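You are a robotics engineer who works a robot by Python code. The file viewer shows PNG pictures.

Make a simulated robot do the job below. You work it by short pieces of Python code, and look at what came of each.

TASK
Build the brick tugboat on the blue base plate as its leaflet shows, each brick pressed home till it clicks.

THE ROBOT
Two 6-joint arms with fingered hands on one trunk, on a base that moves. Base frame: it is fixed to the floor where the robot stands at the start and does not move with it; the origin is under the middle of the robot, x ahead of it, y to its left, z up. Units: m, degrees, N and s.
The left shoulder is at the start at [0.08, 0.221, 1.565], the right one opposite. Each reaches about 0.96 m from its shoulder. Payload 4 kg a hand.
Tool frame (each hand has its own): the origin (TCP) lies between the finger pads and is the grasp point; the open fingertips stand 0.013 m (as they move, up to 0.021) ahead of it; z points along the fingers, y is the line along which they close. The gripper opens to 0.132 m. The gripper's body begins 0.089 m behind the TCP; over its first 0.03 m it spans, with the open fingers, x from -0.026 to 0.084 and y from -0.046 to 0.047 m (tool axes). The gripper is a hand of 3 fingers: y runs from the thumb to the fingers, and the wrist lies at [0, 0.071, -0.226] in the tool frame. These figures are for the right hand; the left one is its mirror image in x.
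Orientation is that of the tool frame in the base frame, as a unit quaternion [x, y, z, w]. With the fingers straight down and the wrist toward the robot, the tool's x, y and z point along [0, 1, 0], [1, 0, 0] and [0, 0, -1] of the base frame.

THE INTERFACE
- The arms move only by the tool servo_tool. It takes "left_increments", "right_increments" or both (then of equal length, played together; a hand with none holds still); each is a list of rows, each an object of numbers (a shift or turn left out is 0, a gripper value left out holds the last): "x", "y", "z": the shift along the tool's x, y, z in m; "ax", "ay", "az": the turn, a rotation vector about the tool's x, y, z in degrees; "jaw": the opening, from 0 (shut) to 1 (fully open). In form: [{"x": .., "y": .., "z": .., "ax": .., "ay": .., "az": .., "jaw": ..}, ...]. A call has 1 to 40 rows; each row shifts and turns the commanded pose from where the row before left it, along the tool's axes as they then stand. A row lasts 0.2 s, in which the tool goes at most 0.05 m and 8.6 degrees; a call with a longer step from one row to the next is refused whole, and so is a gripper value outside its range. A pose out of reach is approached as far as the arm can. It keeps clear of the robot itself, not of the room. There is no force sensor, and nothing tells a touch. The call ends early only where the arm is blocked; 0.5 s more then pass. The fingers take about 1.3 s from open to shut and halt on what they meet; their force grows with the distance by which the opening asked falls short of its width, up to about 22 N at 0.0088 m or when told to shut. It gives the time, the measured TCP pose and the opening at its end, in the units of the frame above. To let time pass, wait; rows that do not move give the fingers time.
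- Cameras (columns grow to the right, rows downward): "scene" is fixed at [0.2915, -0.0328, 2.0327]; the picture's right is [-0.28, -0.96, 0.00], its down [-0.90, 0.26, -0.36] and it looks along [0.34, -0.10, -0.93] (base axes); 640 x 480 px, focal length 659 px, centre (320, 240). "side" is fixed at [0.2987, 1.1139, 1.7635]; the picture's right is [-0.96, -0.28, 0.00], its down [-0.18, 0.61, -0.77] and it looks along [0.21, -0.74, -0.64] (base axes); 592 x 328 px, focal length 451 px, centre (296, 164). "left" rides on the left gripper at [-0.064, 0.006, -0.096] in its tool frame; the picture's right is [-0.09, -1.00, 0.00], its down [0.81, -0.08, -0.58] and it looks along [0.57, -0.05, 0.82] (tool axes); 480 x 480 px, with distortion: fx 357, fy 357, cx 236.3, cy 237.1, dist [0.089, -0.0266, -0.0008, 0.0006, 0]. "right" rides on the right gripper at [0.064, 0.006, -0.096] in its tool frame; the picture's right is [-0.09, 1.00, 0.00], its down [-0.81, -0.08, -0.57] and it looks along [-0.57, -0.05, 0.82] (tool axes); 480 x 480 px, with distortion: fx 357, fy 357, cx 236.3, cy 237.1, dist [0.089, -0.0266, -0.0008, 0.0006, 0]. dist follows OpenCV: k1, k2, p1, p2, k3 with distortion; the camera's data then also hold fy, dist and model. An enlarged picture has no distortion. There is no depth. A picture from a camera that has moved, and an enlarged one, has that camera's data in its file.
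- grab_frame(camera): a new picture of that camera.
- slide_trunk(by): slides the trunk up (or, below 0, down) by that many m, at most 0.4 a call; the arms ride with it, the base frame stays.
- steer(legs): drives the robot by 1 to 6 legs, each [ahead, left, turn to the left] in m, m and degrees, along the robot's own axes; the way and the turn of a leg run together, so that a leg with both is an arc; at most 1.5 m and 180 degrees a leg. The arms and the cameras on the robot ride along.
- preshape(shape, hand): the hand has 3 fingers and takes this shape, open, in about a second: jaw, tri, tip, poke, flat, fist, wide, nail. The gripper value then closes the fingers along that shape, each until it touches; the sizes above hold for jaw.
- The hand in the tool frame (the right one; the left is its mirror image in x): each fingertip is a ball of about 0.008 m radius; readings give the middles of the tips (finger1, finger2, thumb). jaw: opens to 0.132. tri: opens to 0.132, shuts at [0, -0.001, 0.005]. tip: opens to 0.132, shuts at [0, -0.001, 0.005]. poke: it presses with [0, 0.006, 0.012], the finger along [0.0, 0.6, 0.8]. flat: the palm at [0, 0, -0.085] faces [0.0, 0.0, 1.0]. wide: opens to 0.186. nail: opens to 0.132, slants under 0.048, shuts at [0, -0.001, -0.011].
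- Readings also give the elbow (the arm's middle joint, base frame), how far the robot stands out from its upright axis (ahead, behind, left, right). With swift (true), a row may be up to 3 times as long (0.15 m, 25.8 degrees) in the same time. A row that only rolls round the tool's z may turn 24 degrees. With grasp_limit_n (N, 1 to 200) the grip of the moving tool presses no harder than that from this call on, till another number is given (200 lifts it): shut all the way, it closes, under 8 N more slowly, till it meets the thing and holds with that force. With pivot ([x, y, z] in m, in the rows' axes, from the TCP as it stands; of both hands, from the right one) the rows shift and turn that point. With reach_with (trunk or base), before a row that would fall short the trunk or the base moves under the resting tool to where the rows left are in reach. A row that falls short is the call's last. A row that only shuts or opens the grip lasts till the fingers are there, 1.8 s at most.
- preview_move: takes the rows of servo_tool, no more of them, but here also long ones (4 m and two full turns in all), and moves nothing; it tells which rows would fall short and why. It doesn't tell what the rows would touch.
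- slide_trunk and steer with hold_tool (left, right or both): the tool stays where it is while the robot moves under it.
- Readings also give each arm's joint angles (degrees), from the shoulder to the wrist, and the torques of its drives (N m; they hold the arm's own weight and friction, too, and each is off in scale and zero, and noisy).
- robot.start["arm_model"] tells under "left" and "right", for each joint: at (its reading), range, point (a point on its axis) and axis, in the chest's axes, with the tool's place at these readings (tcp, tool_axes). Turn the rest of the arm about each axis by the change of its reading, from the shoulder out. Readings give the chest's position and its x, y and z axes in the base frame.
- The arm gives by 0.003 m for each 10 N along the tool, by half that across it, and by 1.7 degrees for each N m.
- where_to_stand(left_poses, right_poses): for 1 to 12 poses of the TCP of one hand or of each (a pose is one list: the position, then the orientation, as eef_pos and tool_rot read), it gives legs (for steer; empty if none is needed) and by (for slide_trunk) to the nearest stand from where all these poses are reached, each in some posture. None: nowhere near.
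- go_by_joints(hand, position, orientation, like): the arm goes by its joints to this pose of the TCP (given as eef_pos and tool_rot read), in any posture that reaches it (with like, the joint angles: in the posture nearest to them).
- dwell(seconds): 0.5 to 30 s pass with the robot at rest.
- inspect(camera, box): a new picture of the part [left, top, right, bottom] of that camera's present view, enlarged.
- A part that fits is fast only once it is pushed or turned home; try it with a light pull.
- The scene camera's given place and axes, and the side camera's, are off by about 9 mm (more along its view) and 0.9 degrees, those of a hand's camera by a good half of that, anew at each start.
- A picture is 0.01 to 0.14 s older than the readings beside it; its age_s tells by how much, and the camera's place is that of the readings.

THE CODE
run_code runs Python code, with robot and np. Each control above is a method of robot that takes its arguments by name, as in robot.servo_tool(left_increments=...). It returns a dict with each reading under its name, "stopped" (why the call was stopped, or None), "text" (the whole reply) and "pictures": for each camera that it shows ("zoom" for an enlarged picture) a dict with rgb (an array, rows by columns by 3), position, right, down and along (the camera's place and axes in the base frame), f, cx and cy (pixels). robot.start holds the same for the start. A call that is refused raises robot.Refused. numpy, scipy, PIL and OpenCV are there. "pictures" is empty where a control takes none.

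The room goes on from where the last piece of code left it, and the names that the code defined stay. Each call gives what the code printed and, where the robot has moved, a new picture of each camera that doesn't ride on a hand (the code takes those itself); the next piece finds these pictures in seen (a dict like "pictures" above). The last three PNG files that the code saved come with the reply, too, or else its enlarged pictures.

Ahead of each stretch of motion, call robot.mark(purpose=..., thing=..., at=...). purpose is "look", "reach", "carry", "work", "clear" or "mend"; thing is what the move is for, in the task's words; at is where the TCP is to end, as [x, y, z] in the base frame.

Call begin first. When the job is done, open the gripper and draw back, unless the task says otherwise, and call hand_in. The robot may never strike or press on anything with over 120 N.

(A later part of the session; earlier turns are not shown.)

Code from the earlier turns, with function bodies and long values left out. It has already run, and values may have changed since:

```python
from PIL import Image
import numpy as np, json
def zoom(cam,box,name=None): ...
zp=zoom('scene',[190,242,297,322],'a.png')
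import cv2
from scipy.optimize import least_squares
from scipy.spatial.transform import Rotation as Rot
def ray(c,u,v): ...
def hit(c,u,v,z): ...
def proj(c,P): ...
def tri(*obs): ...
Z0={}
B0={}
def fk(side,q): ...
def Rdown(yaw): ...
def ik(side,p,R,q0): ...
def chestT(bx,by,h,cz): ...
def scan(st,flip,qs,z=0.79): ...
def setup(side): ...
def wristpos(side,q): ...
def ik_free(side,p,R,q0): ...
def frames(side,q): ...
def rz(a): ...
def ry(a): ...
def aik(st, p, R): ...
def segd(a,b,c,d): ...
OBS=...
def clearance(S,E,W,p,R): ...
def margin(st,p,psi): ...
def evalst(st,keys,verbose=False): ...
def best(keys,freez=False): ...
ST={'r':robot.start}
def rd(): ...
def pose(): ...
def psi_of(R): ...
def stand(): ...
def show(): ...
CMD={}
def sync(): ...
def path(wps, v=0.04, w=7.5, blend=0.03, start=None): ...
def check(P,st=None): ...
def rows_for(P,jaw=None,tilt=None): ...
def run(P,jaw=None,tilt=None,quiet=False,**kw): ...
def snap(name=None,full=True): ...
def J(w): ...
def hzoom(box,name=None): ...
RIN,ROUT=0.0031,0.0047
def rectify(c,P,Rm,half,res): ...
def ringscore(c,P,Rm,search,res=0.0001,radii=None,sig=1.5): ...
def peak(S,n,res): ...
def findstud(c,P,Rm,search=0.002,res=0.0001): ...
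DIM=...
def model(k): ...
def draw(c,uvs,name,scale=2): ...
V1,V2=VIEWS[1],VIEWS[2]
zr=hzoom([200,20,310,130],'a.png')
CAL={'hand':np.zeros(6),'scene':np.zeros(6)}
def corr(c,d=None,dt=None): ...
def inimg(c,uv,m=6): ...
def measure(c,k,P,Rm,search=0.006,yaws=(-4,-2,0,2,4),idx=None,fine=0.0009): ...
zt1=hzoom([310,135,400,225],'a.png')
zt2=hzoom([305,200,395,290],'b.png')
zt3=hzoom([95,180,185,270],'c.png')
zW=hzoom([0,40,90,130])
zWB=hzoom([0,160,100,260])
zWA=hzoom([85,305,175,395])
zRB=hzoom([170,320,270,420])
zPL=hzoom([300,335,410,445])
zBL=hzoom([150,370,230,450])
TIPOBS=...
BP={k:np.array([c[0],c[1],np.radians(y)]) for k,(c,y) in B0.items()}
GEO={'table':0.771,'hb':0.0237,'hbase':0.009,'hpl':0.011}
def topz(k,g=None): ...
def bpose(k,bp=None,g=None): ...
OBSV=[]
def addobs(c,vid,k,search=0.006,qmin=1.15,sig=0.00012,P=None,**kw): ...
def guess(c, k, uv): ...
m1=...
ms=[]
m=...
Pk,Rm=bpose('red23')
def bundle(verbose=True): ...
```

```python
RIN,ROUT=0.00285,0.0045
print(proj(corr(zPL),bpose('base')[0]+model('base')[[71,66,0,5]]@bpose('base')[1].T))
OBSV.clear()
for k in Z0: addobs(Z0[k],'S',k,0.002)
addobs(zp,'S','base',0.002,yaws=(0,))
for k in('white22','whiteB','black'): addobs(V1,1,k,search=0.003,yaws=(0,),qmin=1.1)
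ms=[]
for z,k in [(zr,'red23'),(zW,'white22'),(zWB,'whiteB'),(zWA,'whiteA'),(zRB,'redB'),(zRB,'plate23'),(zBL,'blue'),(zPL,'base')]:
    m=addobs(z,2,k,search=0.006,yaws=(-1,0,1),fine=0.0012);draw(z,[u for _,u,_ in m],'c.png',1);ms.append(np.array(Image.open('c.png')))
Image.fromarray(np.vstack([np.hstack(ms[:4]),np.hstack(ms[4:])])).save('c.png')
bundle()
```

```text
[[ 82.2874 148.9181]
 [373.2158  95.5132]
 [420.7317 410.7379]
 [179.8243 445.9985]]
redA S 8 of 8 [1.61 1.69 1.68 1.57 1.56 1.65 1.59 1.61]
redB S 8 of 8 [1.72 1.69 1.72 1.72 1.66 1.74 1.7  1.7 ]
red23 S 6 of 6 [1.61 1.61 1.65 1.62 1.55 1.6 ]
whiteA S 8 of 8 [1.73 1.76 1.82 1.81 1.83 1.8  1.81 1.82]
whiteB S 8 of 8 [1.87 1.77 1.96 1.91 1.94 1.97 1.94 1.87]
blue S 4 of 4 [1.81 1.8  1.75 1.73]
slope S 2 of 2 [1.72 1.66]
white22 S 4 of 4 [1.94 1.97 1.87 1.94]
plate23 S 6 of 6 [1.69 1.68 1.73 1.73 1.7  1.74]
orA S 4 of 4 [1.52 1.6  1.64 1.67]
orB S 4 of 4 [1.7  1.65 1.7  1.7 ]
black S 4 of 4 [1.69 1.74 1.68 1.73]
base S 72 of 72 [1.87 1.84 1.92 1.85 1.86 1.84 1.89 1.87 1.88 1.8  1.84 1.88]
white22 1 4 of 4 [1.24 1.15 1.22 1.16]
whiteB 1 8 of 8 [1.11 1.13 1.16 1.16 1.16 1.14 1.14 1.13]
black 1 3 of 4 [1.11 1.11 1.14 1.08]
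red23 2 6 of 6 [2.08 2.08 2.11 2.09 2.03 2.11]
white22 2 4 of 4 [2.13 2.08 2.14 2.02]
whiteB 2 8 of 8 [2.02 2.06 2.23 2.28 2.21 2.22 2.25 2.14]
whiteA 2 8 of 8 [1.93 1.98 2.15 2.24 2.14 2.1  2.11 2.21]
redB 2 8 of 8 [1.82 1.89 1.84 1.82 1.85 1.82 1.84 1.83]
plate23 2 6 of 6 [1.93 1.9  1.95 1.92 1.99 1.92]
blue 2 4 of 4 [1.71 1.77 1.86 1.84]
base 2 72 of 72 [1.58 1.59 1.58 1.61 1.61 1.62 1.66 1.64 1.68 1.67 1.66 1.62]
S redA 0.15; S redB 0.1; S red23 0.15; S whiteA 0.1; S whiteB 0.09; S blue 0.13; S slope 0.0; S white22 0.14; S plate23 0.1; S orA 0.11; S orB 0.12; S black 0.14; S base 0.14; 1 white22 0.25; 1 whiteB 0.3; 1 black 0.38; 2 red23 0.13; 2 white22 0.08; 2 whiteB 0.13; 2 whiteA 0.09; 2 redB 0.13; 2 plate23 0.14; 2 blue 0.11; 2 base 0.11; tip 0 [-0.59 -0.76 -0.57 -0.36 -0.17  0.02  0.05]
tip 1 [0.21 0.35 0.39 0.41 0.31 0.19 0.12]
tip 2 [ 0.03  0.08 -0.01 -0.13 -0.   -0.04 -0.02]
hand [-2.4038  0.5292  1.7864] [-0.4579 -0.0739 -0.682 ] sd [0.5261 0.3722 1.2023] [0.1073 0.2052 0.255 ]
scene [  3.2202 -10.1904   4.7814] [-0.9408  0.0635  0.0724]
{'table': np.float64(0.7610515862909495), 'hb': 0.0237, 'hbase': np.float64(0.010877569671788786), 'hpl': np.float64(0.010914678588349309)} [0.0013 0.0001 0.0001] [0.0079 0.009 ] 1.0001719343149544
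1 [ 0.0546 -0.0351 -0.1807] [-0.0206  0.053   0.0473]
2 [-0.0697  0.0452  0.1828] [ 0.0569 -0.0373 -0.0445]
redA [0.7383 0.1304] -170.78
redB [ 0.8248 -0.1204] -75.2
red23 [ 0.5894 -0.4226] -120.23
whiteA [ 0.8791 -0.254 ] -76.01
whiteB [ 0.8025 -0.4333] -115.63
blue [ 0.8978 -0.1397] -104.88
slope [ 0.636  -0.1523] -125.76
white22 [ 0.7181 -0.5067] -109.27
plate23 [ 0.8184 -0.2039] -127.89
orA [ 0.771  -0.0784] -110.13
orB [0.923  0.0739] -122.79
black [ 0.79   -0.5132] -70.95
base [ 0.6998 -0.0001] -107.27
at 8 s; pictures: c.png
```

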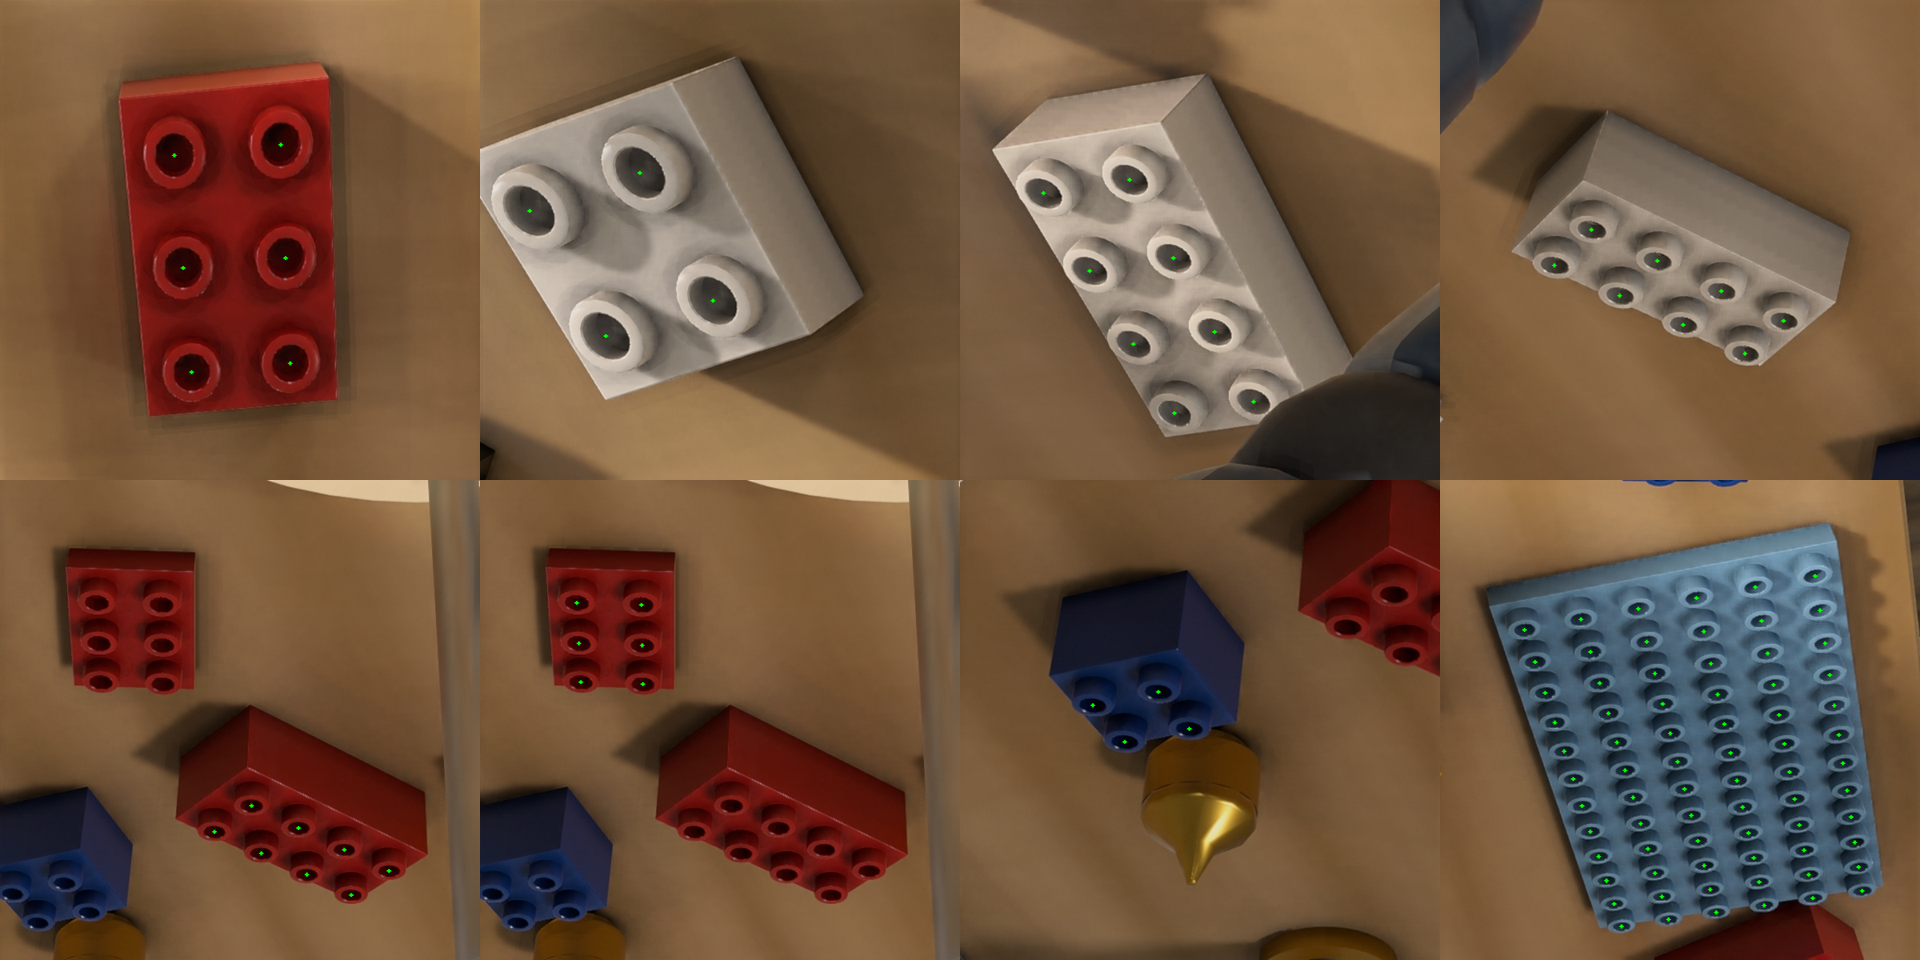

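```python
def slide(by):
    p0,_=pose();r=robot.slide_trunk(by=by);ST['r']=r
    if r['stopped']: print('STOPPED',r['text'])
    CMD['p']=CMD['p']+np.array([0,0,by]);show();print('  cmd-meas mm',(CMD['p']-pose()[0])*1000,'chest',r['chest position'],r['chest axes'][2])
def boxfor(c,Pts,pad=12,minw=80):
    uv=proj(corr(c),Pts);lo=uv.min(0)-pad;hi=uv.max(0)+pad;w=min(480,max(minw,(hi-lo).max()));m=np.clip((lo+hi)/2,w/2,480-w/2)
    return [m[0]-w/2,m[1]-w/2,m[0]+w/2,m[1]+w/2]
def corners(k,P,Rm):
    a,b=DIM[k];return np.array([P+Rm@np.array([sx*a*0.008,sy*b*0.008,dz]) for sx in(-1,1) for sy in(-1,1) for dz in(0,-0.01)])
robot.mark(purpose='reach',thing='red 2x3 brick',at=[0.589,-0.423,0.781])
slide(-0.10)
run(path([([0.5894,-0.4226,0.815],149.77)],v=0.025))
c=snap('a.png');z=hzoom(boxfor(c,corners('red23',*bpose('red23'))))
m=addobs(z,3,'red23',search=0.003);draw(z,[u for _,u,_ in m],'b.png',1)
bundle()
```

```text
t 9.4 p [ 0.5999 -0.4218  0.938 ] psi 149.18 z-axis [-0.0035 -0.002  -1.    ] w 0.0538 stopped None
  q [24.9, -25.0, 0.0, 115.8, -16.5, -54.0, -153.9] tau [0.48, 1.82, 0.59, 7.34, -0.45, 0.59, 0.05] tips [[0.0124, 0.0344, 0.0054], [-0.012, 0.0353, 0.0059], [0.0003, -0.0366, 0.0038]]
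  cmd-meas mm [  0.1   1.8 -88. ] chest [0.1906, -0.1548, 1.5526] [0.0014, 0.0014, 1.0]
t 10.1 p [ 0.5958 -0.4237  0.9268] psi 149.18 z-axis [-0.0035 -0.002  -1.    ] w 0.0538 stopped None
  q [25.3, -25.2, 0.0, 114.1, -16.6, -52.0, -153.7] tau [0.27, 0.78, 0.77, 7.06, -0.48, 0.6, 0.07] tips [[0.0124, 0.0344, 0.0054], [-0.012, 0.0353, 0.0059], [0.0003, -0.0366, 0.0038]]
  cmd-meas mm [  -6.4    1.1 -111.8]
red23 3 6 of 6 [1.8  1.81 1.8  1.85 1.71 1.79]
S redA 0.15; S redB 0.1; S red23 0.15; S whiteA 0.1; S whiteB 0.09; S blue 0.13; S slope 0.0; S white22 0.13; S plate23 0.1; S orA 0.11; S orB 0.12; S black 0.14; S base 0.14; 1 white22 0.25; 1 whiteB 0.3; 1 black 0.37; 2 red23 0.14; 2 white22 0.08; 2 whiteB 0.13; 2 whiteA 0.09; 2 redB 0.13; 2 plate23 0.14; 2 blue 0.11; 2 base 0.11; 3 red23 0.22; tip 0 [-0.6  -0.77 -0.58 -0.37 -0.18  0.02  0.06]
tip 1 [0.2  0.35 0.39 0.41 0.31 0.19 0.13]
tip 2 [ 0.03  0.09 -0.   -0.12  0.   -0.04 -0.02]
hand [-2.3696  0.5437  1.7894] [-0.449  -0.0836 -0.6662] sd [0.5163 0.3692 1.1557] [0.104  0.2023 0.2478]
scene [  3.0148 -10.3802   4.8315] [-0.9417  0.0711  0.0979]
{'table': np.float64(0.7611452694220024), 'hb': 0.0237, 'hbase': np.float64(0.010876897708726739), 'hpl': np.float64(0.010914725108290868)} [0.0012 0.0001 0.0001] [0.0079 0.009 ] 1.0001184329069688
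1 [ 0.0769 -0.022  -0.142 ] [-0.016   0.0415  0.0444]
2 [-0.0173  0.1137  0.2552] [ 0.0638 -0.0442 -0.0529]
3 [-0.0749 -0.0811 -0.1009] [-0.0172  0.0093  0.0089]
redA [0.7386 0.1304] -170.81
redB [ 0.825  -0.1205] -75.22
red23 [ 0.5894 -0.4225] -120.27
whiteA [ 0.8792 -0.2541] -76.04
whiteB [ 0.8025 -0.4333] -115.66
blue [ 0.8979 -0.1397] -104.9
slope [ 0.6362 -0.1523] -125.79
white22 [ 0.7181 -0.5066] -109.29
plate23 [ 0.8186 -0.204 ] -127.92
orA [ 0.7712 -0.0784] -110.16
orB [0.9233 0.0738] -122.81
black [ 0.79   -0.5132] -70.98
base [ 0.7    -0.0001] -107.3
at 10 s; pictures: scene, side, a.png, b.png
```

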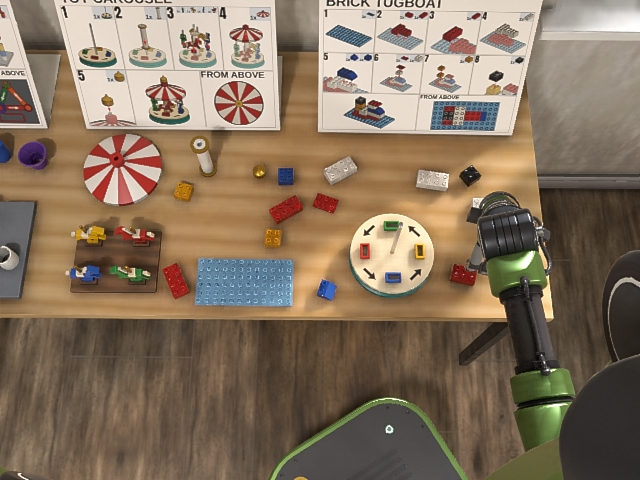

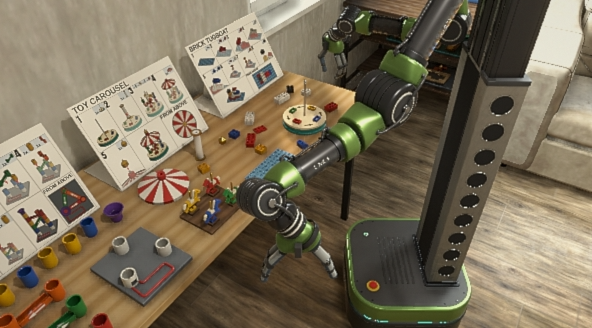

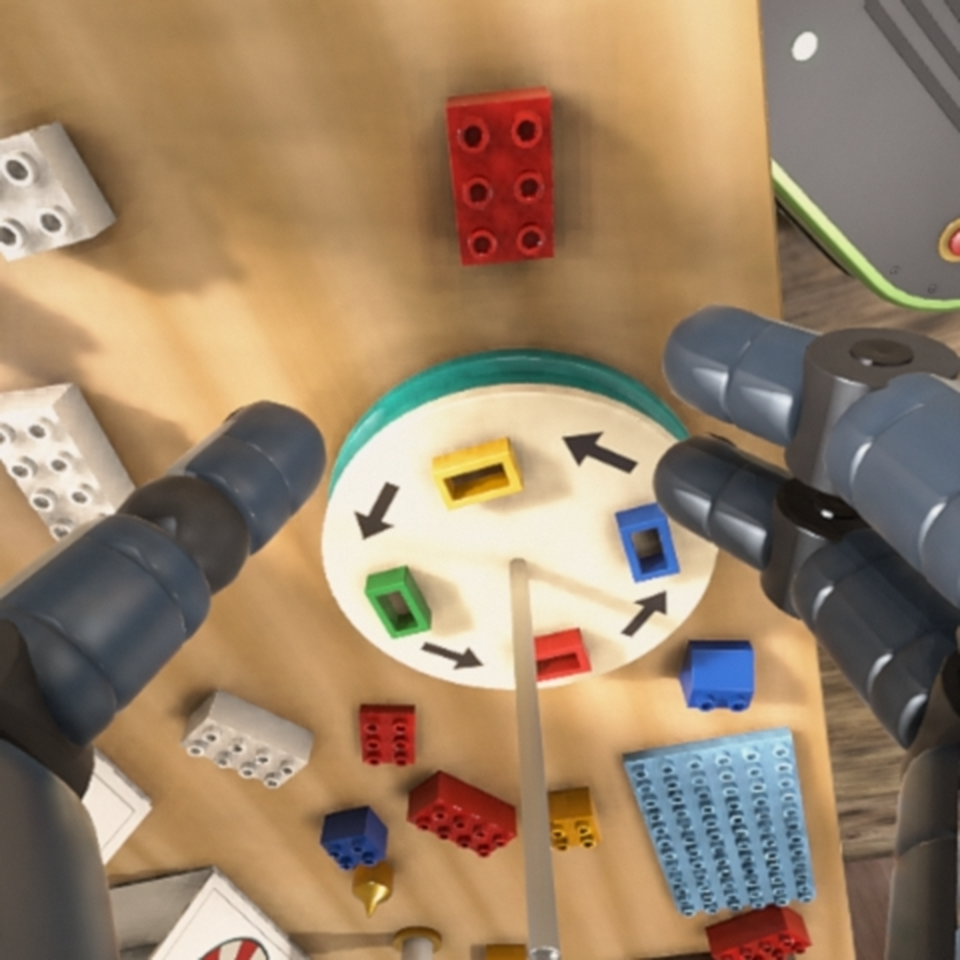

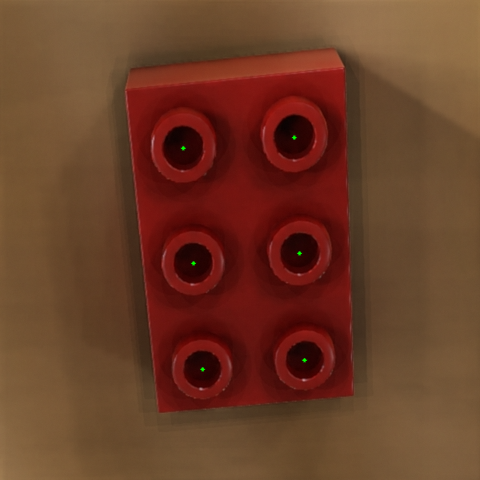

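```python
print(rd()['text']);print({k:v for k,v in rd().items() if k not in('text','pictures')})
sync()
rows,_,_=rows_for(path([([0.5894,-0.4226,0.781],149.77)],v=0.03))
print(robot.preview_move(right_increments=rows)['text'])
```

```text
t: 10.1
left_eef_pos: [0.4617, 0.5321, 0.9482]
left_tool_rot: [0.609, 0.793, -0.001, 0.0]
left_gripper_width: 0.1317
left_shape: jaw
left_fingertips: [[-0.0118, 0.0741, 0.0048], [0.0119, 0.0733, 0.0053], [0.0005, -0.0746, 0.0039]]
left_joint angles: [40.8, 33.1, 0.0, 49.1, -27.0, -112.2, -44.3]
left_joint torques: [1.59, 21.01, -0.65, 6.59, -0.06, -0.15, 0.05]
left_elbow: [0.3424, 0.2714, 1.2578]
right_eef_pos: [0.5958, -0.4237, 0.9268]
right_tool_rot: [-0.494, 0.87, 0.0, -0.002]
right_gripper_width: 0.0538
right_shape: jaw
right_fingertips: [[0.0124, 0.0344, 0.0054], [-0.012, 0.0353, 0.0059], [0.0003, -0.0366, 0.0038]]
right_joint angles: [25.3, -25.2, 0.0, 114.1, -16.6, -52.0, -153.7]
right_joint torques: [0.27, 0.78, 0.77, 7.06, -0.48, 0.6, 0.07]
right_elbow: [0.2002, -0.3264, 1.1986]
right hand out of reach, approached as far as the arm can: row 2 (row 2: the arm would meet the robot's body; short by 0.015 m and 0.0 degrees)
right joints allow a turn about the tool's z of: [100.0, 0.0]
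trunk travel left (down, up): [-0.804, 0.036]
robot x, y, heading: [0.1877, -0.1578, 14.9]
stands out: [0.581, 0.29, 0.649, 0.427]
chest position: [0.1904, -0.1549, 1.5526]
chest axes: [[0.9661, 0.2583, -0.0016], [-0.2583, 0.9661, -0.001], [0.0013, 0.0013, 1.0]]
{'stopped': None, 't': 10.1, 'left_eef_pos': [0.4617, 0.5321, 0.9482], 'left_tool_rot': [0.609, 0.793, -0.001, 0.0], 'left_gripper_width': 0.1317, 'left_shape': 'jaw', 'left_fingertips': [[-0.0118, 0.0741, 0.0048], [0.0119, 0.0733, 0.0053], [0.0005, -0.0746, 0.0039]], 'left_joint angles': [40.8, 33.1, 0.0, 49.1, -27.0, -112.2, -44.3], 'left_joint torques': [1.59, 21.01, -0.65, 6.59, -0.06, -0.15, 0.05], 'left_elbow': [0.3424, 0.2714, 1.2578], 'right_eef_pos': [0.5958, -0.4237, 0.9268], 'right_tool_rot': [-0.494, 0.87, 0.0, -0.002], 'right_gripper_width': 0.0538, 'right_shape': 'jaw', 'right_fingertips': [[0.0124, 0.0344, 0.0054], [-0.012, 0.0353, 0.0059], [0.0003, -0.0366, 0.0038]], 'right_joint angles': [25.3, -25.2, 0.0, 114.1, -16.6, -52.0, -153.7], 'right_joint torques': [0.27, 0.78, 0.77, 7.06, -0.48, 0.6, 0.07], 'right_elbow': [0.2002, -0.3264, 1.1986], 'right hand out of reach, approached as far as the arm can': "row 2 (row 2: the arm would meet the robot's body; short by 0.015 m and 0.0 degrees)", "right joints allow a turn about the tool's z of": [100.0, 0.0], 'trunk travel left (down, up)': [-0.804, 0.036], 'robot x, y, heading': [0.1877, -0.1578, 14.9], 'stands out': [0.581, 0.29, 0.649, 0.427], 'chest position': [0.1904, -0.1549, 1.5526], 'chest axes': [[0.9661, 0.2583, -0.0016], [-0.2583, 0.9661, -0.001], [0.0013, 0.0013, 1.0]]}
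every row is in reach
right fingertips at the last pose, as now bent (base frame): [[0.554, -0.414, 0.776], [0.566, -0.393, 0.776], [0.621, -0.439, 0.777]]
at 10 s; pictures: scene, side
```

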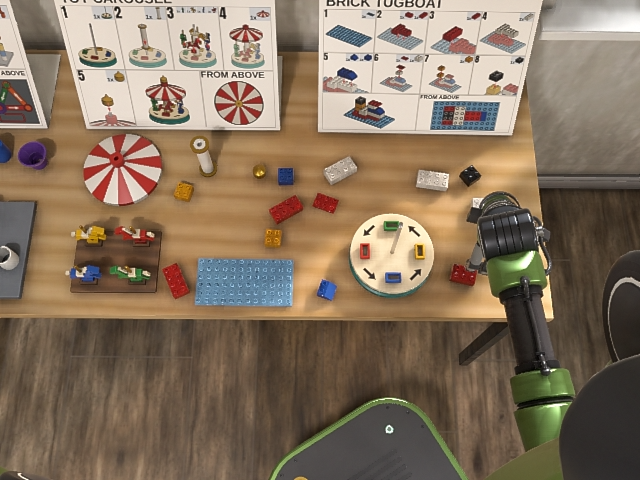

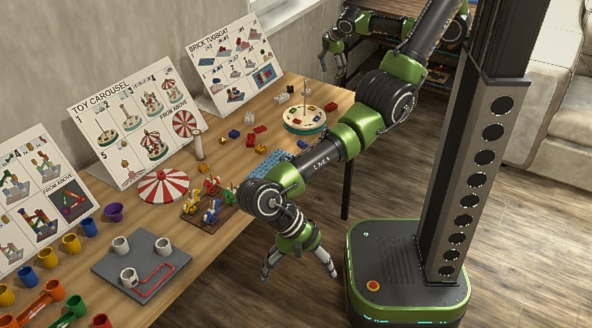

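```python
STD=set(robot.start.keys())
def extra(r): return {k:v for k,v in r.items() if k not in STD and 'allow a turn' not in k}
def preview(P,jaw=None,tilt=None):
    rows,_,_=rows_for(P,jaw,tilt);t=robot.preview_move(right_increments=rows)['text']
    return t
def run(P,jaw=None,tilt=None,quiet=False,pre=True,**kw):
    rows,p,R=rows_for(P,jaw,tilt)
    if pre:
        t=robot.preview_move(right_increments=rows)['text']
        if 'every row is in reach' not in t: raise RuntimeError(t)
    r=robot.servo_tool(right_increments=rows,**kw);ST['r']=r
    CMD['p'],CMD['R']=p,R
    if jaw is not None: CMD['jaw']=rows[-1]['jaw']
    ex=extra(r)
    if ex: print('EXTRA',ex)
    if not quiet: show();print('  cmd-meas mm',(CMD['p']-pose()[0])*1000)
    if r['stopped'] or any('out of reach' in k for k in ex):
        sync();raise RuntimeError('stopped: '+r['text'])
    return r
def slide(by,**kw):
    z0=rd()['chest position'][2];r=robot.slide_trunk(by=by,**kw);ST['r']=r;dz=r['chest position'][2]-z0
    print('trunk moved',round(dz,4),extra(r))
    if 'hold_tool' not in kw: CMD['p']=CMD['p']+np.array([0,0,by if abs(dz-by)<0.003 else dz])
    show();print('  cmd-meas mm',(CMD['p']-pose()[0])*1000,'chest',r['chest position'],r['chest axes'][2])
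    if r['stopped'] or abs(dz-by)>0.003: raise RuntimeError(r['text'])
robot.mark(purpose='reach',thing='red 2x3 brick',at=[0.589,-0.423,0.781])
run(path([([0.5894,-0.4226,0.812],149.77)],v=0.03))
c=snap('a.png');z=hzoom(boxfor(c,corners('red23',*bpose('red23'))))
m=addobs(z,4,'red23',search=0.003);draw(z,[u for _,u,_ in m],'b.png',1)
bundle()
```

```text
EXTRA {'right hand out of reach, approached as far as the arm can': "row 1 (row 1: the arm would meet the robot's body; short by 0.004 m and 0.0 degrees)"}
t 10.8 p [ 0.5942 -0.4217  0.9193] psi 149.59 z-axis [ 0.0017  0.001  -1.    ] w 0.0538 stopped None
  q [25.7, -25.5, 0.0, 113.1, -16.2, -50.3, -154.0] tau [-0.04, 1.25, 0.42, 7.59, -0.47, 0.45, 0.11] tips [[0.0124, 0.0344, 0.0054], [-0.012, 0.0353, 0.0059], [0.0003, -0.0366, 0.0038]]
  cmd-meas mm [  -4.8   -0.9 -107.3]
Traceback (most recent call last):
  File "code24", line 28, in <module>
    run(path([([0.5894,-0.4226,0.812],149.77)],v=0.03))
    ~~~^^^^^^^^^^^^^^^^^^^^^^^^^^^^^^^^^^^^^^^^^^^^^^^^
  File "code24", line 19, in run
    sync();raise RuntimeError('stopped: '+r['text'])
           ^^^^^^^^^^^^^^^^^^^^^^^^^^^^^^^^^^^^^^^^^
RuntimeError: stopped: t: 10.8
left_eef_pos: [0.4616, 0.5321, 0.9482]
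left_tool_rot: [0.609, 0.793, -0.001, 0.0]
left_gripper_width: 0.1317
left_shape: jaw
left_fingertips: [[-0.0118, 0.0741, 0.0048], [0.0119, 0.0733, 0.0053], [0.0005, -0.0746, 0.0039]]
left_joint angles: [40.8, 33.1, 0.0, 49.1, -27.0, -112.2, -44.3]
left_joint torques: [1.49, 21.25, -0.67, 6.2, -0.08, -0.12, 0.06]
left_elbow: [0.3424, 0.2714, 1.2578]
right_eef_pos: [0.5942, -0.4217, 0.9193]
right_tool_rot: [-0.497, 0.868, 0.0, 0.001]
right_gripper_width: 0.0538
right_shape: jaw
right_fingertips: [[0.0124, 0.0344, 0.0054], [-0.012, 0.0353, 0.0059], [0.0003, -0.0366, 0.0038]]
right_joint angles: [25.7, -25.5, 0.0, 113.1, -16.2, -50.3, -154.0]
right_joint torques: [-0.04, 1.25, 0.42, 7.59, -0.47, 0.45, 0.11]
right_elbow: [0.1989, -0.3246, 1.2013]
right hand out of reach, approached as far as the arm can: row 1 (row 1: the arm would meet the robot's body; short by 0.004 m and 0.0 degrees)
right joints allow a turn about the tool's z of: [100.0, 0.0]
trunk travel left (down, up): [-0.804, 0.036]
robot x, y, heading: [0.1877, -0.1579, 14.9]
stands out: [0.58, 0.29, 0.649, 0.427]
chest position: [0.1904, -0.1549, 1.5526]
chest axes: [[0.9661, 0.2583, -0.0015], [-0.2583, 0.9661, -0.001], [0.0012, 0.0013, 1.0]]
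at 11 s; pictures: scene, side
```

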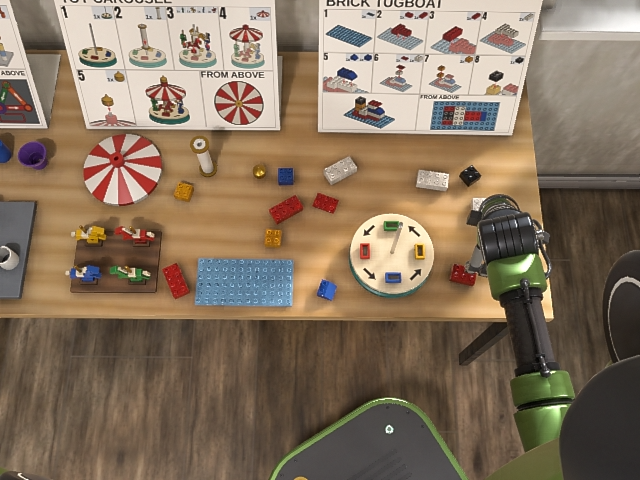

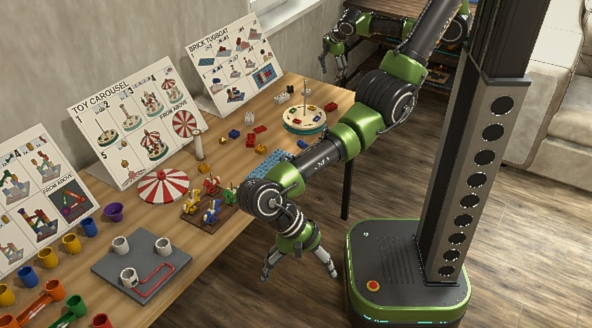

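```python
def qs(P,st=None):
    st=st or stand()
    for p,ps,_ in P:
        m,q,c=margin(st,p,ps);print(p,round(ps),None if q is None else np.round(q),None if c is None else round(c,3))
OBS['pole']=(np.array([0.665,-0.297,0.76]),np.array([0.665,-0.297,0.949]),0.006)
OBS['column']=(np.array([0.961,0.012,0.76]),np.array([0.961,0.012,0.868]),0.02)
P=path([([0.618,-0.4226,0.89],149.77),([0.5894,-0.4226,0.808],149.77)],v=0.025,blend=0.03);qs(P)
if min(margin(stand(),p,ps)[1][1] for p,ps,_ in P)>-24.3:
    robot.mark(purpose='reach',thing='red 2x3 brick',at=[0.589,-0.423,0.781])
    run(P)
    c=snap('a.png');z=hzoom(boxfor(c,corners('red23',*bpose('red23'))))
    m=addobs(z,4,'red23',search=0.003);draw(z,[u for _,u,_ in m],'b.png',1)
    bundle()
```

```text
[ 0.6002 -0.4219  0.9119] 150 [  25.  -24.  111.  -17.  -50. -153.] 0.095
[ 0.6108 -0.4224  0.8962] 150 [  24.  -22.  107.  -18.  -48. -152.] 0.091
[ 0.6117 -0.4226  0.8753] 150 [  25.  -21.  102.  -19.  -45. -150.] 0.085
[ 0.6058 -0.4226  0.855 ] 150 [  25.  -21.   99.  -20.  -41. -149.] 0.084
[ 0.5988 -0.4226  0.835 ] 150 [  25.  -21.   95.  -21.  -38. -147.] 0.086
[ 0.5925 -0.4226  0.817 ] 150 [  25.  -21.   92.  -23.  -35. -146.] 0.089
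[ 0.5894 -0.4226  0.808 ] 150 [  26.  -21.   90.  -23.  -33. -145.] 0.091
t 12.7 p [ 0.5902 -0.4243  0.8089] psi 149.59 z-axis [ 0.0017  0.001  -1.    ] w 0.0539 stopped None
  q [26.2, -20.9, 0.0, 90.6, -22.5, -33.2, -145.8] tau [-0.26, 1.87, 0.46, 6.24, -0.44, 0.52, 0.1] tips [[0.0124, 0.0344, 0.0054], [-0.012, 0.0353, 0.0059], [0.0003, -0.0366, 0.0038]]
  cmd-meas mm [-0.8  1.7 -0.9]
red23 4 6 of 6 [2.01 2.04 2.03 2.08 1.88 1.91]
S redA 0.15; S redB 0.11; S red23 0.15; S whiteA 0.1; S whiteB 0.1; S blue 0.12; S slope 0.0; S white22 0.14; S plate23 0.1; S orA 0.11; S orB 0.12; S black 0.14; S base 0.14; 1 white22 0.26; 1 whiteB 0.31; 1 black 0.4; 2 red23 0.13; 2 white22 0.07; 2 whiteB 0.13; 2 whiteA 0.09; 2 redB 0.13; 2 plate23 0.14; 2 blue 0.11; 2 base 0.12; 3 red23 0.25; 4 red23 0.19; tip 0 [-0.62 -0.77 -0.56 -0.35 -0.16  0.03  0.06]
tip 1 [0.2  0.36 0.4  0.43 0.32 0.2  0.12]
tip 2 [-0.02  0.07 -0.   -0.1   0.04  0.01  0.02]
hand [-2.3401  0.5802  2.0336] [-0.4314 -0.0892 -0.6986] sd [0.5111 0.3708 1.1483] [0.1048 0.2021 0.2473]
scene [  2.7797 -10.1048   4.1637] [-0.9367  0.0674  0.066 ]
{'table': np.float64(0.7603338946883043), 'hb': 0.0237, 'hbase': np.float64(0.010862116353022026), 'hpl': np.float64(0.010903357407309607)} [0.0012 0.0001 0.0001] [0.008 0.009] 1.0011800789099619
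1 [ 0.1166 -0.0527 -0.2179] [-0.0245  0.0502  0.038 ]
2 [ 0.0624 -0.1611 -0.0329] [ 0.0885 -0.0336 -0.0439]
3 [-0.0484 -0.2743 -0.2225] [-0.0442  0.0068  0.0113]
4 [-0.1467  0.6182  0.5754] [ 0.0175 -0.0061 -0.002 ]
redA [0.7386 0.131 ] -170.78
redB [ 0.8252 -0.1201] -75.19
red23 [ 0.5896 -0.4226] -120.24
whiteA [ 0.8796 -0.2538] -76.0
whiteB [ 0.8029 -0.4333] -115.63
blue [ 0.8983 -0.1394] -104.87
slope [ 0.6362 -0.1521] -125.76
white22 [ 0.7185 -0.5068] -109.26
plate23 [ 0.8189 -0.2037] -127.89
orA [ 0.7714 -0.078 ] -110.13
orB [0.9235 0.0744] -122.78
black [ 0.7904 -0.5134] -70.94
base [0.7    0.0003] -107.26
at 13 s; pictures: scene, side, a.png, b.png
```

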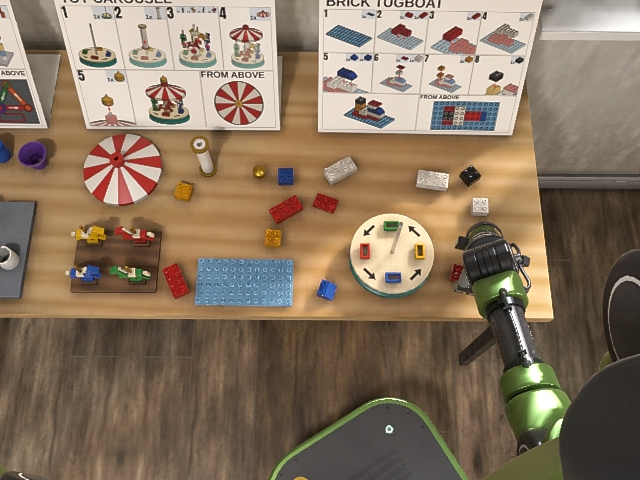

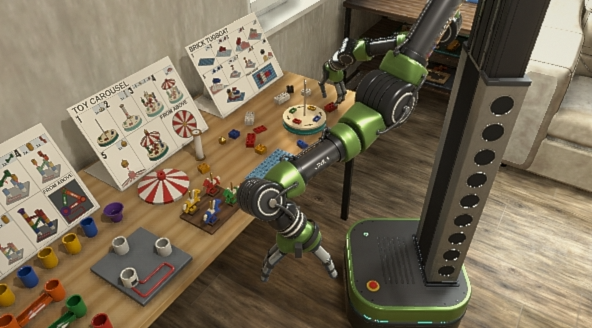

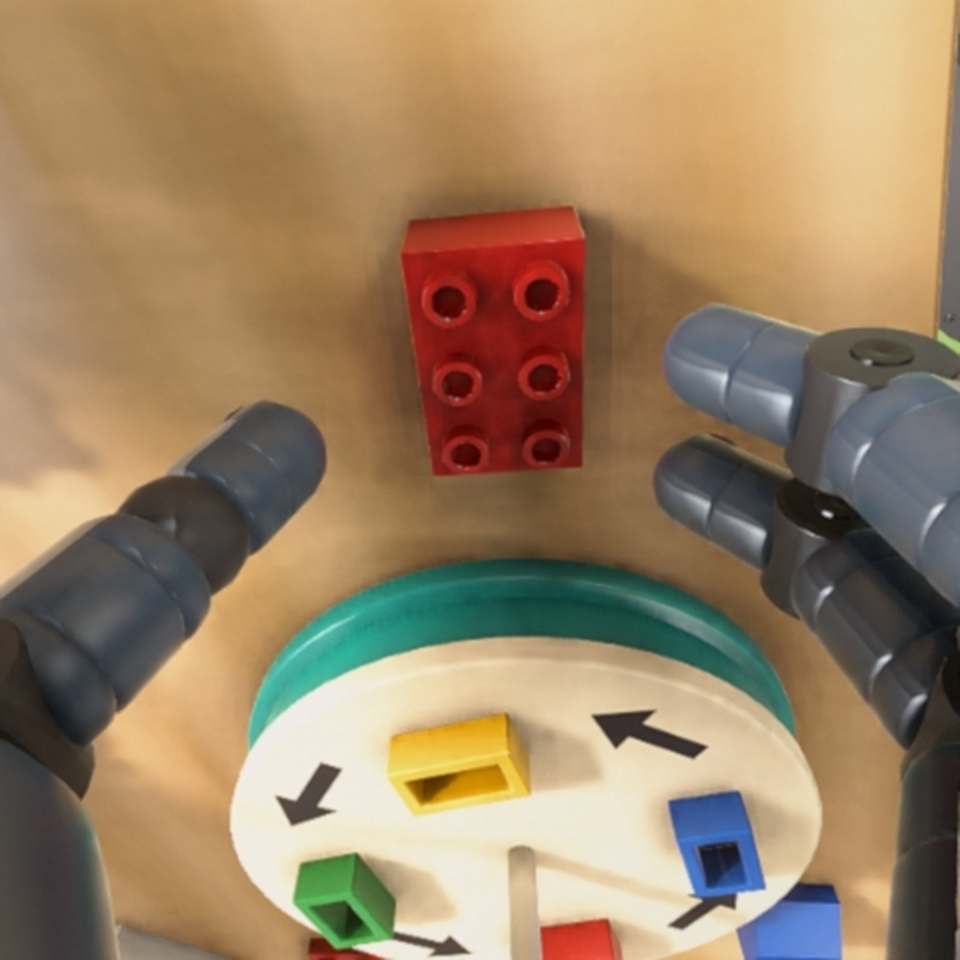

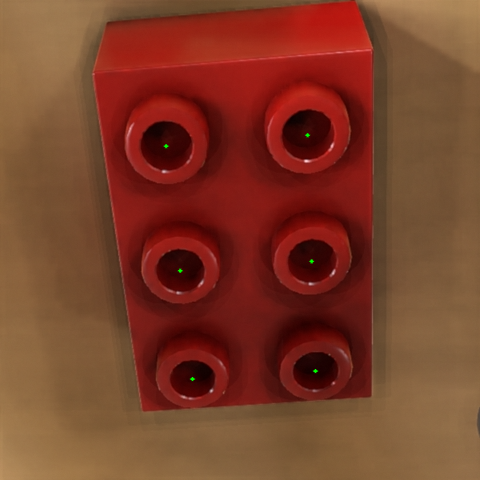

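```python
def fitpose(obs,k,P,Rm,tilt_sd=None,R_prior=None):
    # obs: list of (corrected cam, idx, uv); returns P,Rm,rms(px)
    M=model(k) if isinstance(k,str) else k
    Rp=Rm if R_prior is None else R_prior
    def f(x):
        R2=Rot.from_rotvec(x[3:]).as_matrix()@Rm
        r=[(proj(c,P+x[:3]+R2@M[i])[0]-uv)/0.4 for c,i,uv in obs]
        if tilt_sd: r.append((Rp.T@R2[:,2])[:2]/np.radians(tilt_sd))
        return np.concatenate(r)
    s=least_squares(f,np.zeros(6),x_scale=1e-3,loss='soft_l1',f_scale=1.5)
    e=np.abs(s.fun[:2*len(obs)]*0.4)
    return P+s.x[:3],Rot.from_rotvec(s.x[3:]).as_matrix()@Rm,(round(float(np.median(e)),2),round(float(e.max()),2))
def locate(k,P,Rm,search=0.003,tilt_sd=None,name=None,idx=None,yaws=(-3,-1.5,0,1.5,3),qmin=1.3,R_prior=None):
    c=snap();z=hzoom(boxfor(c,corners(k,P,Rm)));cc=corr(z)
    for it in range(2):
        m=measure(cc,k,P,Rm,search if it==0 else 0,yaws=yaws,idx=idx,fine=0.0012 if it==0 else 0.0006)
        m=[x for x in m if x[2]>qmin]
        P,Rm,e=fitpose([(cc,i,uv) for i,uv,q in m],k,P,Rm,tilt_sd,R_prior)
    if name: draw(z,[u for _,u,_ in m],name,1)
    print(' ',k,'studs',len(m),'err px',e,'q',np.round(min(q for _,_,q in m),2))
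    return P,Rm
def yawof(Rm): return np.degrees(np.arctan2(Rm[1,0],Rm[0,0]))
def resync_on(k):
    # the true TCP in the map frame, from a brick that still lies where it was mapped
    P0,R0=bpose(k);P,Rm=locate(k,P0,R0,tilt_sd=0.1,R_prior=np.eye(3));p,R=pose()
    t=p+(P0-P);print('  true-cmd mm',(t-CMD['p'])*1e3,'yaw diff',round((yawof(Rm)-yawof(R0)+180)%360-180,2));CMD['p']=t
    return P,Rm
def setjaw(j,n=1,**kw):
    r=robot.servo_tool(right_increments=[{'jaw':float(j)}]*n,**kw);ST['r']=r;CMD['jaw']=j;show();print(extra(r));return r
resync_on('red23')
robot.mark(purpose='reach',thing='red 2x3 brick',at=[0.5896,-0.4226,0.7803])
run(path([([0.5896,-0.4226,0.7803],149.76)],v=0.015),jaw=J(0.046))
setjaw(0)
c=snap('a.png')
P,Rm=locate('red23',*bpose('red23'),name='b.png');p,R=pose()
print('in tool',R.T@(P-p),Rm[:,2],yawof(Rm),'moved',(P-bpose('red23')[0])*1e3)
```

```text
red23 studs 6 err px (0.13, 0.31) q 1.53
  true-cmd mm [ 0.6081 -1.1405  1.6472] yaw diff 0.02
t 14.0 p [ 0.5886 -0.4217  0.7783] psi 149.59 z-axis [ 0.0017  0.001  -1.    ] w 0.0444 stopped None
  q [25.8, -18.7, 0.0, 83.4, -26.4, -28.7, -141.1] tau [0.26, 2.53, 0.84, 6.23, -0.48, 0.52, 0.08] tips [[0.0119, 0.0307, 0.0059], [-0.0119, 0.0308, 0.0061], [-0.0001, -0.0313, 0.0042]]
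  cmd-meas mm [ 1.  -0.9  2. ]
t 15.5 p [ 0.5889 -0.4216  0.7784] psi 149.59 z-axis [ 0.0017  0.001  -1.    ] w 0.0278 stopped None
  q [25.7, -18.7, 0.0, 83.4, -26.4, -28.8, -141.1] tau [0.42, 2.08, 0.73, 7.05, -0.37, 0.49, 0.06] tips [[0.0126, 0.0204, 0.0052], [-0.0122, 0.0221, 0.0052], [0.0002, -0.0203, 0.003]]
{}
  red23 studs 6 err px (0.04, 0.11) q 1.56
in tool [ 0.0011 -0.0013 -0.0087] [-0.0265  0.0211  0.9994] -120.36220251526393 moved [-0.1264 -0.6611  3.1071]
at 16 s; pictures: scene, side, a.png, b.png
```

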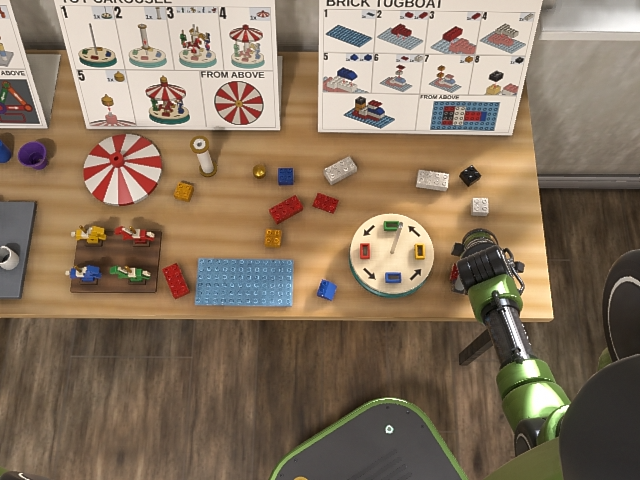

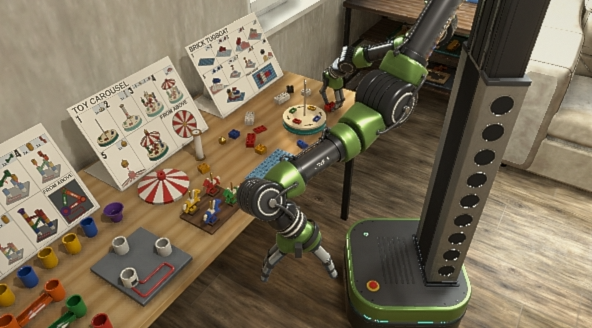

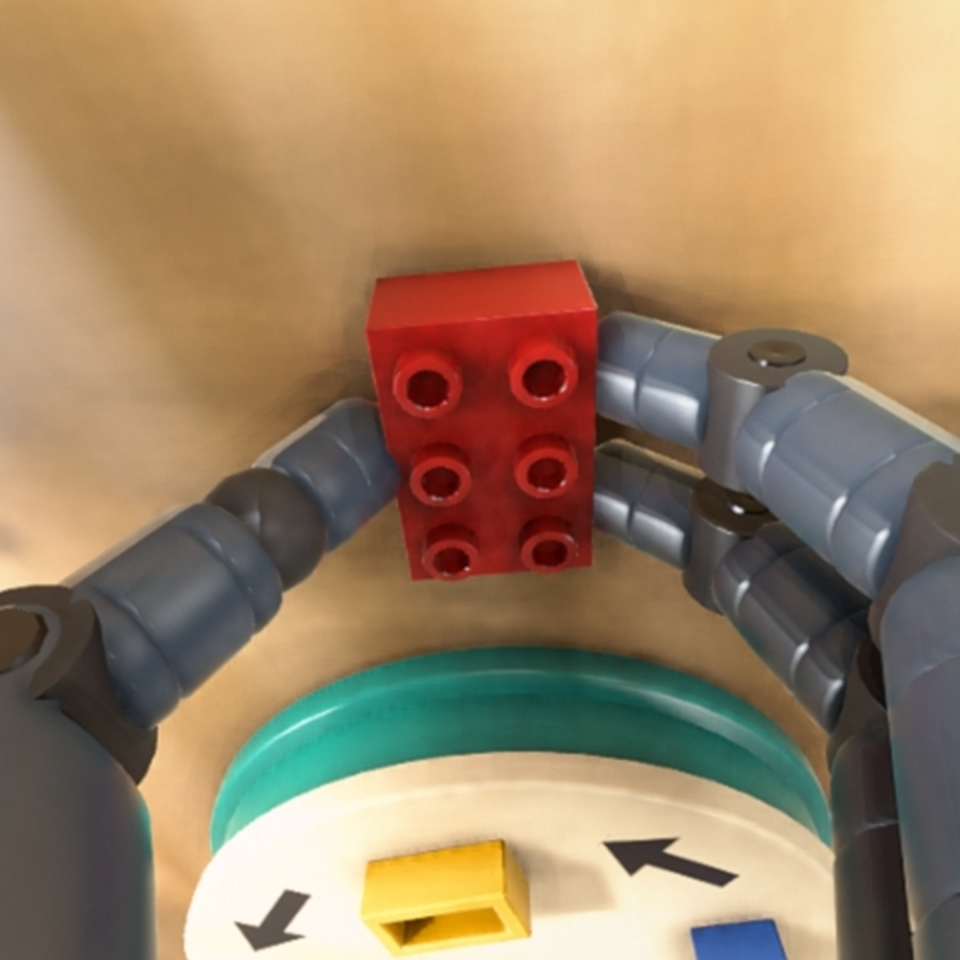

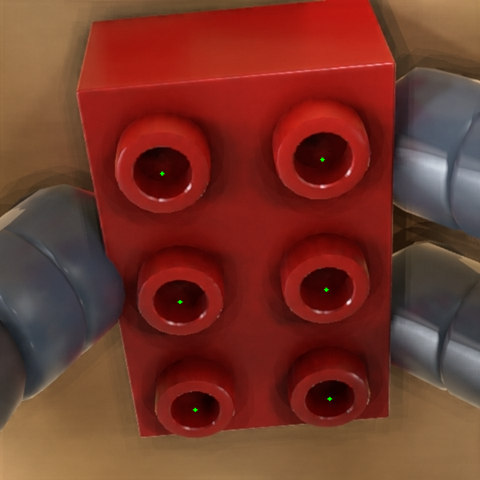

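```python
TGT={'red23':(0.024,0,0.0192,0),'redB':(-0.016,0,0.0192,90),'redA':(-0.048,0,0.0192,90),'whiteA':(-0.016,0,0.0384,90),'whiteB':(0.032,0,0.0384,0),
     'blue':(0.016,0,0.0576,0),'slope':(0.048,0,0.0576,0),'white22':(0.016,0,0.0768,0),'plate23':(0.024,0,0.0832,0),'orA':(-0.048,0,0.0384,0),'orB':(-0.048,0,0.0576,0),'black':(-0.048,0,0.0768,0)}
def target(k,Pb,Rb,Rnow=None,near=None):
    x,y,z,a=TGT[k];P=Pb+Rb@np.array([x,y,z])
    step=360 if k=='slope' else 90 if DIM[k]==(2,2) else 180
    c=[Rb@rz(np.radians(a+s)) for s in range(0,360,step)]
    if Rnow is not None: c.sort(key=lambda R:-np.trace(R.T@Rnow))
    return P,c[0]
HELD={}
def hold(k,P,Rm):
    p,R=pose();HELD.update(k=k,P=R.T@(P-p),R=R.T@Rm);print('  in tool mm',HELD['P']*1e3,'up in tool',HELD['R'][:,2],'x axis in tool',HELD['R'][:,0])
def heldnow():
    p,R=pose();return p+R@HELD['P'],R@HELD['R']
def toolfor(P,Rm):
    R=Rm@HELD['R'].T;return P-R@HELD['P'],R
def clearance(S,E,W,p,R):
    caps=[(S,E,0.065),(E,W,0.048),(W,p+R@np.array([0,0.02,-0.17]),0.048),(p+R@np.array([0,0,-0.17]),p+R@np.array([0,0,-0.11]),0.05),
          (p+R@np.array([0.064,0.006,-0.11]),p+R@np.array([0.064,0.006,-0.135]),0.025),(p+R@np.array([0,0.045,-0.09]),p+R@np.array([0,0.05,-0.03]),0.025),(p+R@np.array([0,-0.045,-0.09]),p+R@np.array([0,-0.05,-0.03]),0.015),
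          (p+R@np.array([0,-0.03,-0.005]),p+R@np.array([0,0.03,-0.005]),0.026)]
    m=E[2]-0.07-0.76
    for a,b,r in caps:
        for c,d,ro in OBS.values(): m=min(m,segd(a,b,c,d)-r-ro)
    return m
def rows_for(P,jaw=None,tilt=None):
    # tilt: small rotation (base frame) on top of Rdown at the path's end, blended in
    p,R=CMD['p'].copy(),CMD['R'].copy();rows=[]
    j0=CMD.get('jaw',1.0);Rt0=Rdown(psi_of(R)).T@R;t0=Rot.from_matrix(Rt0).as_rotvec()
    t1=np.zeros(3) if tilt is None else tilt
    for pp,ps,f in P:
        Rn=Rdown(ps)@Rot.from_rotvec(t0+(t1-t0)*f).as_matrix()
        d=R.T@(pp-p);a=np.degrees(Rot.from_matrix(R.T@Rn).as_rotvec())
        row=dict(x=d[0],y=d[1],z=d[2],ax=a[0],ay=a[1],az=a[2])
        if jaw is not None: row['jaw']=float(np.clip(j0+(jaw-j0)*min(1,f*1.5),0,1)) if not callable(jaw) else jaw(f)
        rows.append({k:float(x) for k,x in row.items()});p,R=pp,Rn
    return rows,p,R
def split(R):
    ps=psi_of(R);return ps,Rot.from_matrix(Rdown(ps).T@R).as_rotvec()
hold('red23',P,Rm)
Pt,Rt=target('red23',*bpose('base'),Rnow=Rm);pt,Rtool=toolfor(Pt,Rt);ps,tl=split(Rtool);print(pt,ps,np.degrees(tl))
Pc=path([([0.5896,-0.4226,0.81],149.8),([0.622,-0.43,0.89],150),([0.645,-0.415,0.995],152),([0.672,-0.25,0.995],157),([pt[0],pt[1],0.975],ps)],v=0.04,blend=0.04);qs(Pc)
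```

```text
in tool mm [ 1.1206 -1.3405 -8.7416] up in tool [-0.0065  0.0326 -0.9994] x axis in tool [ 1.     -0.0009 -0.0066]
[ 0.6917 -0.021   0.7817] 162.68753525357 [-1.8656 -0.3747  0.0061]
[ 0.5898 -0.4226  0.7978] 150 [  26.  -20.   88.  -24.  -32. -144.] 0.09
[ 0.5986 -0.4247  0.8314] 150 [  26.  -21.   95.  -21.  -37. -148.] 0.088
[ 0.6126 -0.4275  0.8675] 150 [  26.  -21.  101.  -18.  -43. -152.] 0.088
[ 0.6244 -0.427   0.9044] 150 [  25.  -20.  107.  -16.  -49. -154.] 0.095
[ 0.6334 -0.4226  0.9419] 151 [  24.  -20.  113.  -15.  -56. -156.] 0.093
[ 0.642  -0.4128  0.978 ] 152 [  22.  -19.  118.  -15.  -62. -156.] 0.086
[ 0.6506 -0.3805  0.9947] 153 [  15.  -17.  120.  -19.  -66. -151.] 0.063
[ 0.6569 -0.3422  0.995 ] 154 [   7.  -16.  119.  -22.  -69. -145.] 0.036
[ 0.6632 -0.3039  0.995 ] 155 [   0.  -14.  117.  -26.  -72. -139.] 0.019
[ 0.6692 -0.2655  0.9947] 157 [  -6.  -12.  115.  -28.  -74. -135.] 0.027
[ 0.6738 -0.2271  0.9928] 158 [ -12.   -9.  112.  -30.  -77. -130.] 0.052
[ 0.6773 -0.1885  0.9896] 159 [ -18.   -5.  108.  -32.  -78. -126.] 0.083
[ 0.6806 -0.15    0.9863] 159 [ -22.   -2.  104.  -34.  -80. -123.] 0.117
[ 0.6839 -0.1115  0.9829] 160 [ -26.    2.   99.  -35.  -81. -120.] 0.154
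[ 0.6872 -0.073   0.9795] 161 [ -30.    6.   94.  -36.  -81. -117.] 0.186
[ 0.6902 -0.0383  0.9765] 162 [ -33.   10.   88.  -36.  -81. -114.] 0.211
[ 0.6917 -0.021   0.975 ] 163 [ -34.   12.   85.  -37.  -81. -113.] 0.223
at 16 s; pictures: none, as the robot has not moved
```

```python
Pc=path([([0.5896,-0.4226,0.81],149.8),([0.622,-0.43,0.89],150),([0.645,-0.415,1.003],152),([0.672,-0.25,1.003],157),([pt[0],pt[1],0.975],ps)],v=0.04,blend=0.04)
robot.mark(purpose='carry',thing='red 2x3 brick',at=[float(x) for x in pt])
run(Pc,tilt=tl)
slide(-0.17)
c=snap('a.png')
P,Rm=locate('red23',*heldnow());hold('red23',P,Rm)
```

```text
t 20.3 p [ 0.6922 -0.0205  0.9735] psi 162.51 z-axis [-0.0258  0.0183 -0.9995] w 0.0274 stopped None
  q [-33.2, 12.2, 0.0, 85.6, -34.6, -81.0, -113.8] tau [1.03, 14.21, 0.32, 7.71, -0.55, 0.19, 0.02] tips [[0.0126, 0.0204, 0.0052], [-0.0122, 0.0221, 0.0052], [0.0002, -0.0203, 0.003]]
  cmd-meas mm [-0.4738 -0.4675  1.5   ]
trunk moved -0.1683 {}
t 23.1 p [ 0.692  -0.0204  0.8043] psi 162.51 z-axis [-0.0258  0.0183 -0.9995] w 0.0275 stopped None
  q [-33.2, 12.2, 0.0, 85.4, -34.6, -80.9, -113.7] tau [0.69, 14.97, 0.7, 7.37, -0.61, 0.34, 0.15] tips [[0.0118, 0.0203, 0.0053], [-0.0121, 0.0205, 0.0055], [0.0, -0.0222, 0.0033]]
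  cmd-meas mm [-0.2738 -0.5675  0.7   ] chest [0.1907, -0.155, 1.3844] [0.0018, 0.002, 1.0]
  red23 studs 6 err px (0.09, 0.34) q 1.55
  in tool mm [ 0.8862 -1.0829 -6.6578] up in tool [-0.005   0.0193 -0.9998] x axis in tool [ 1.     -0.0033 -0.005 ]
at 23 s; pictures: scene, side, a.png
```

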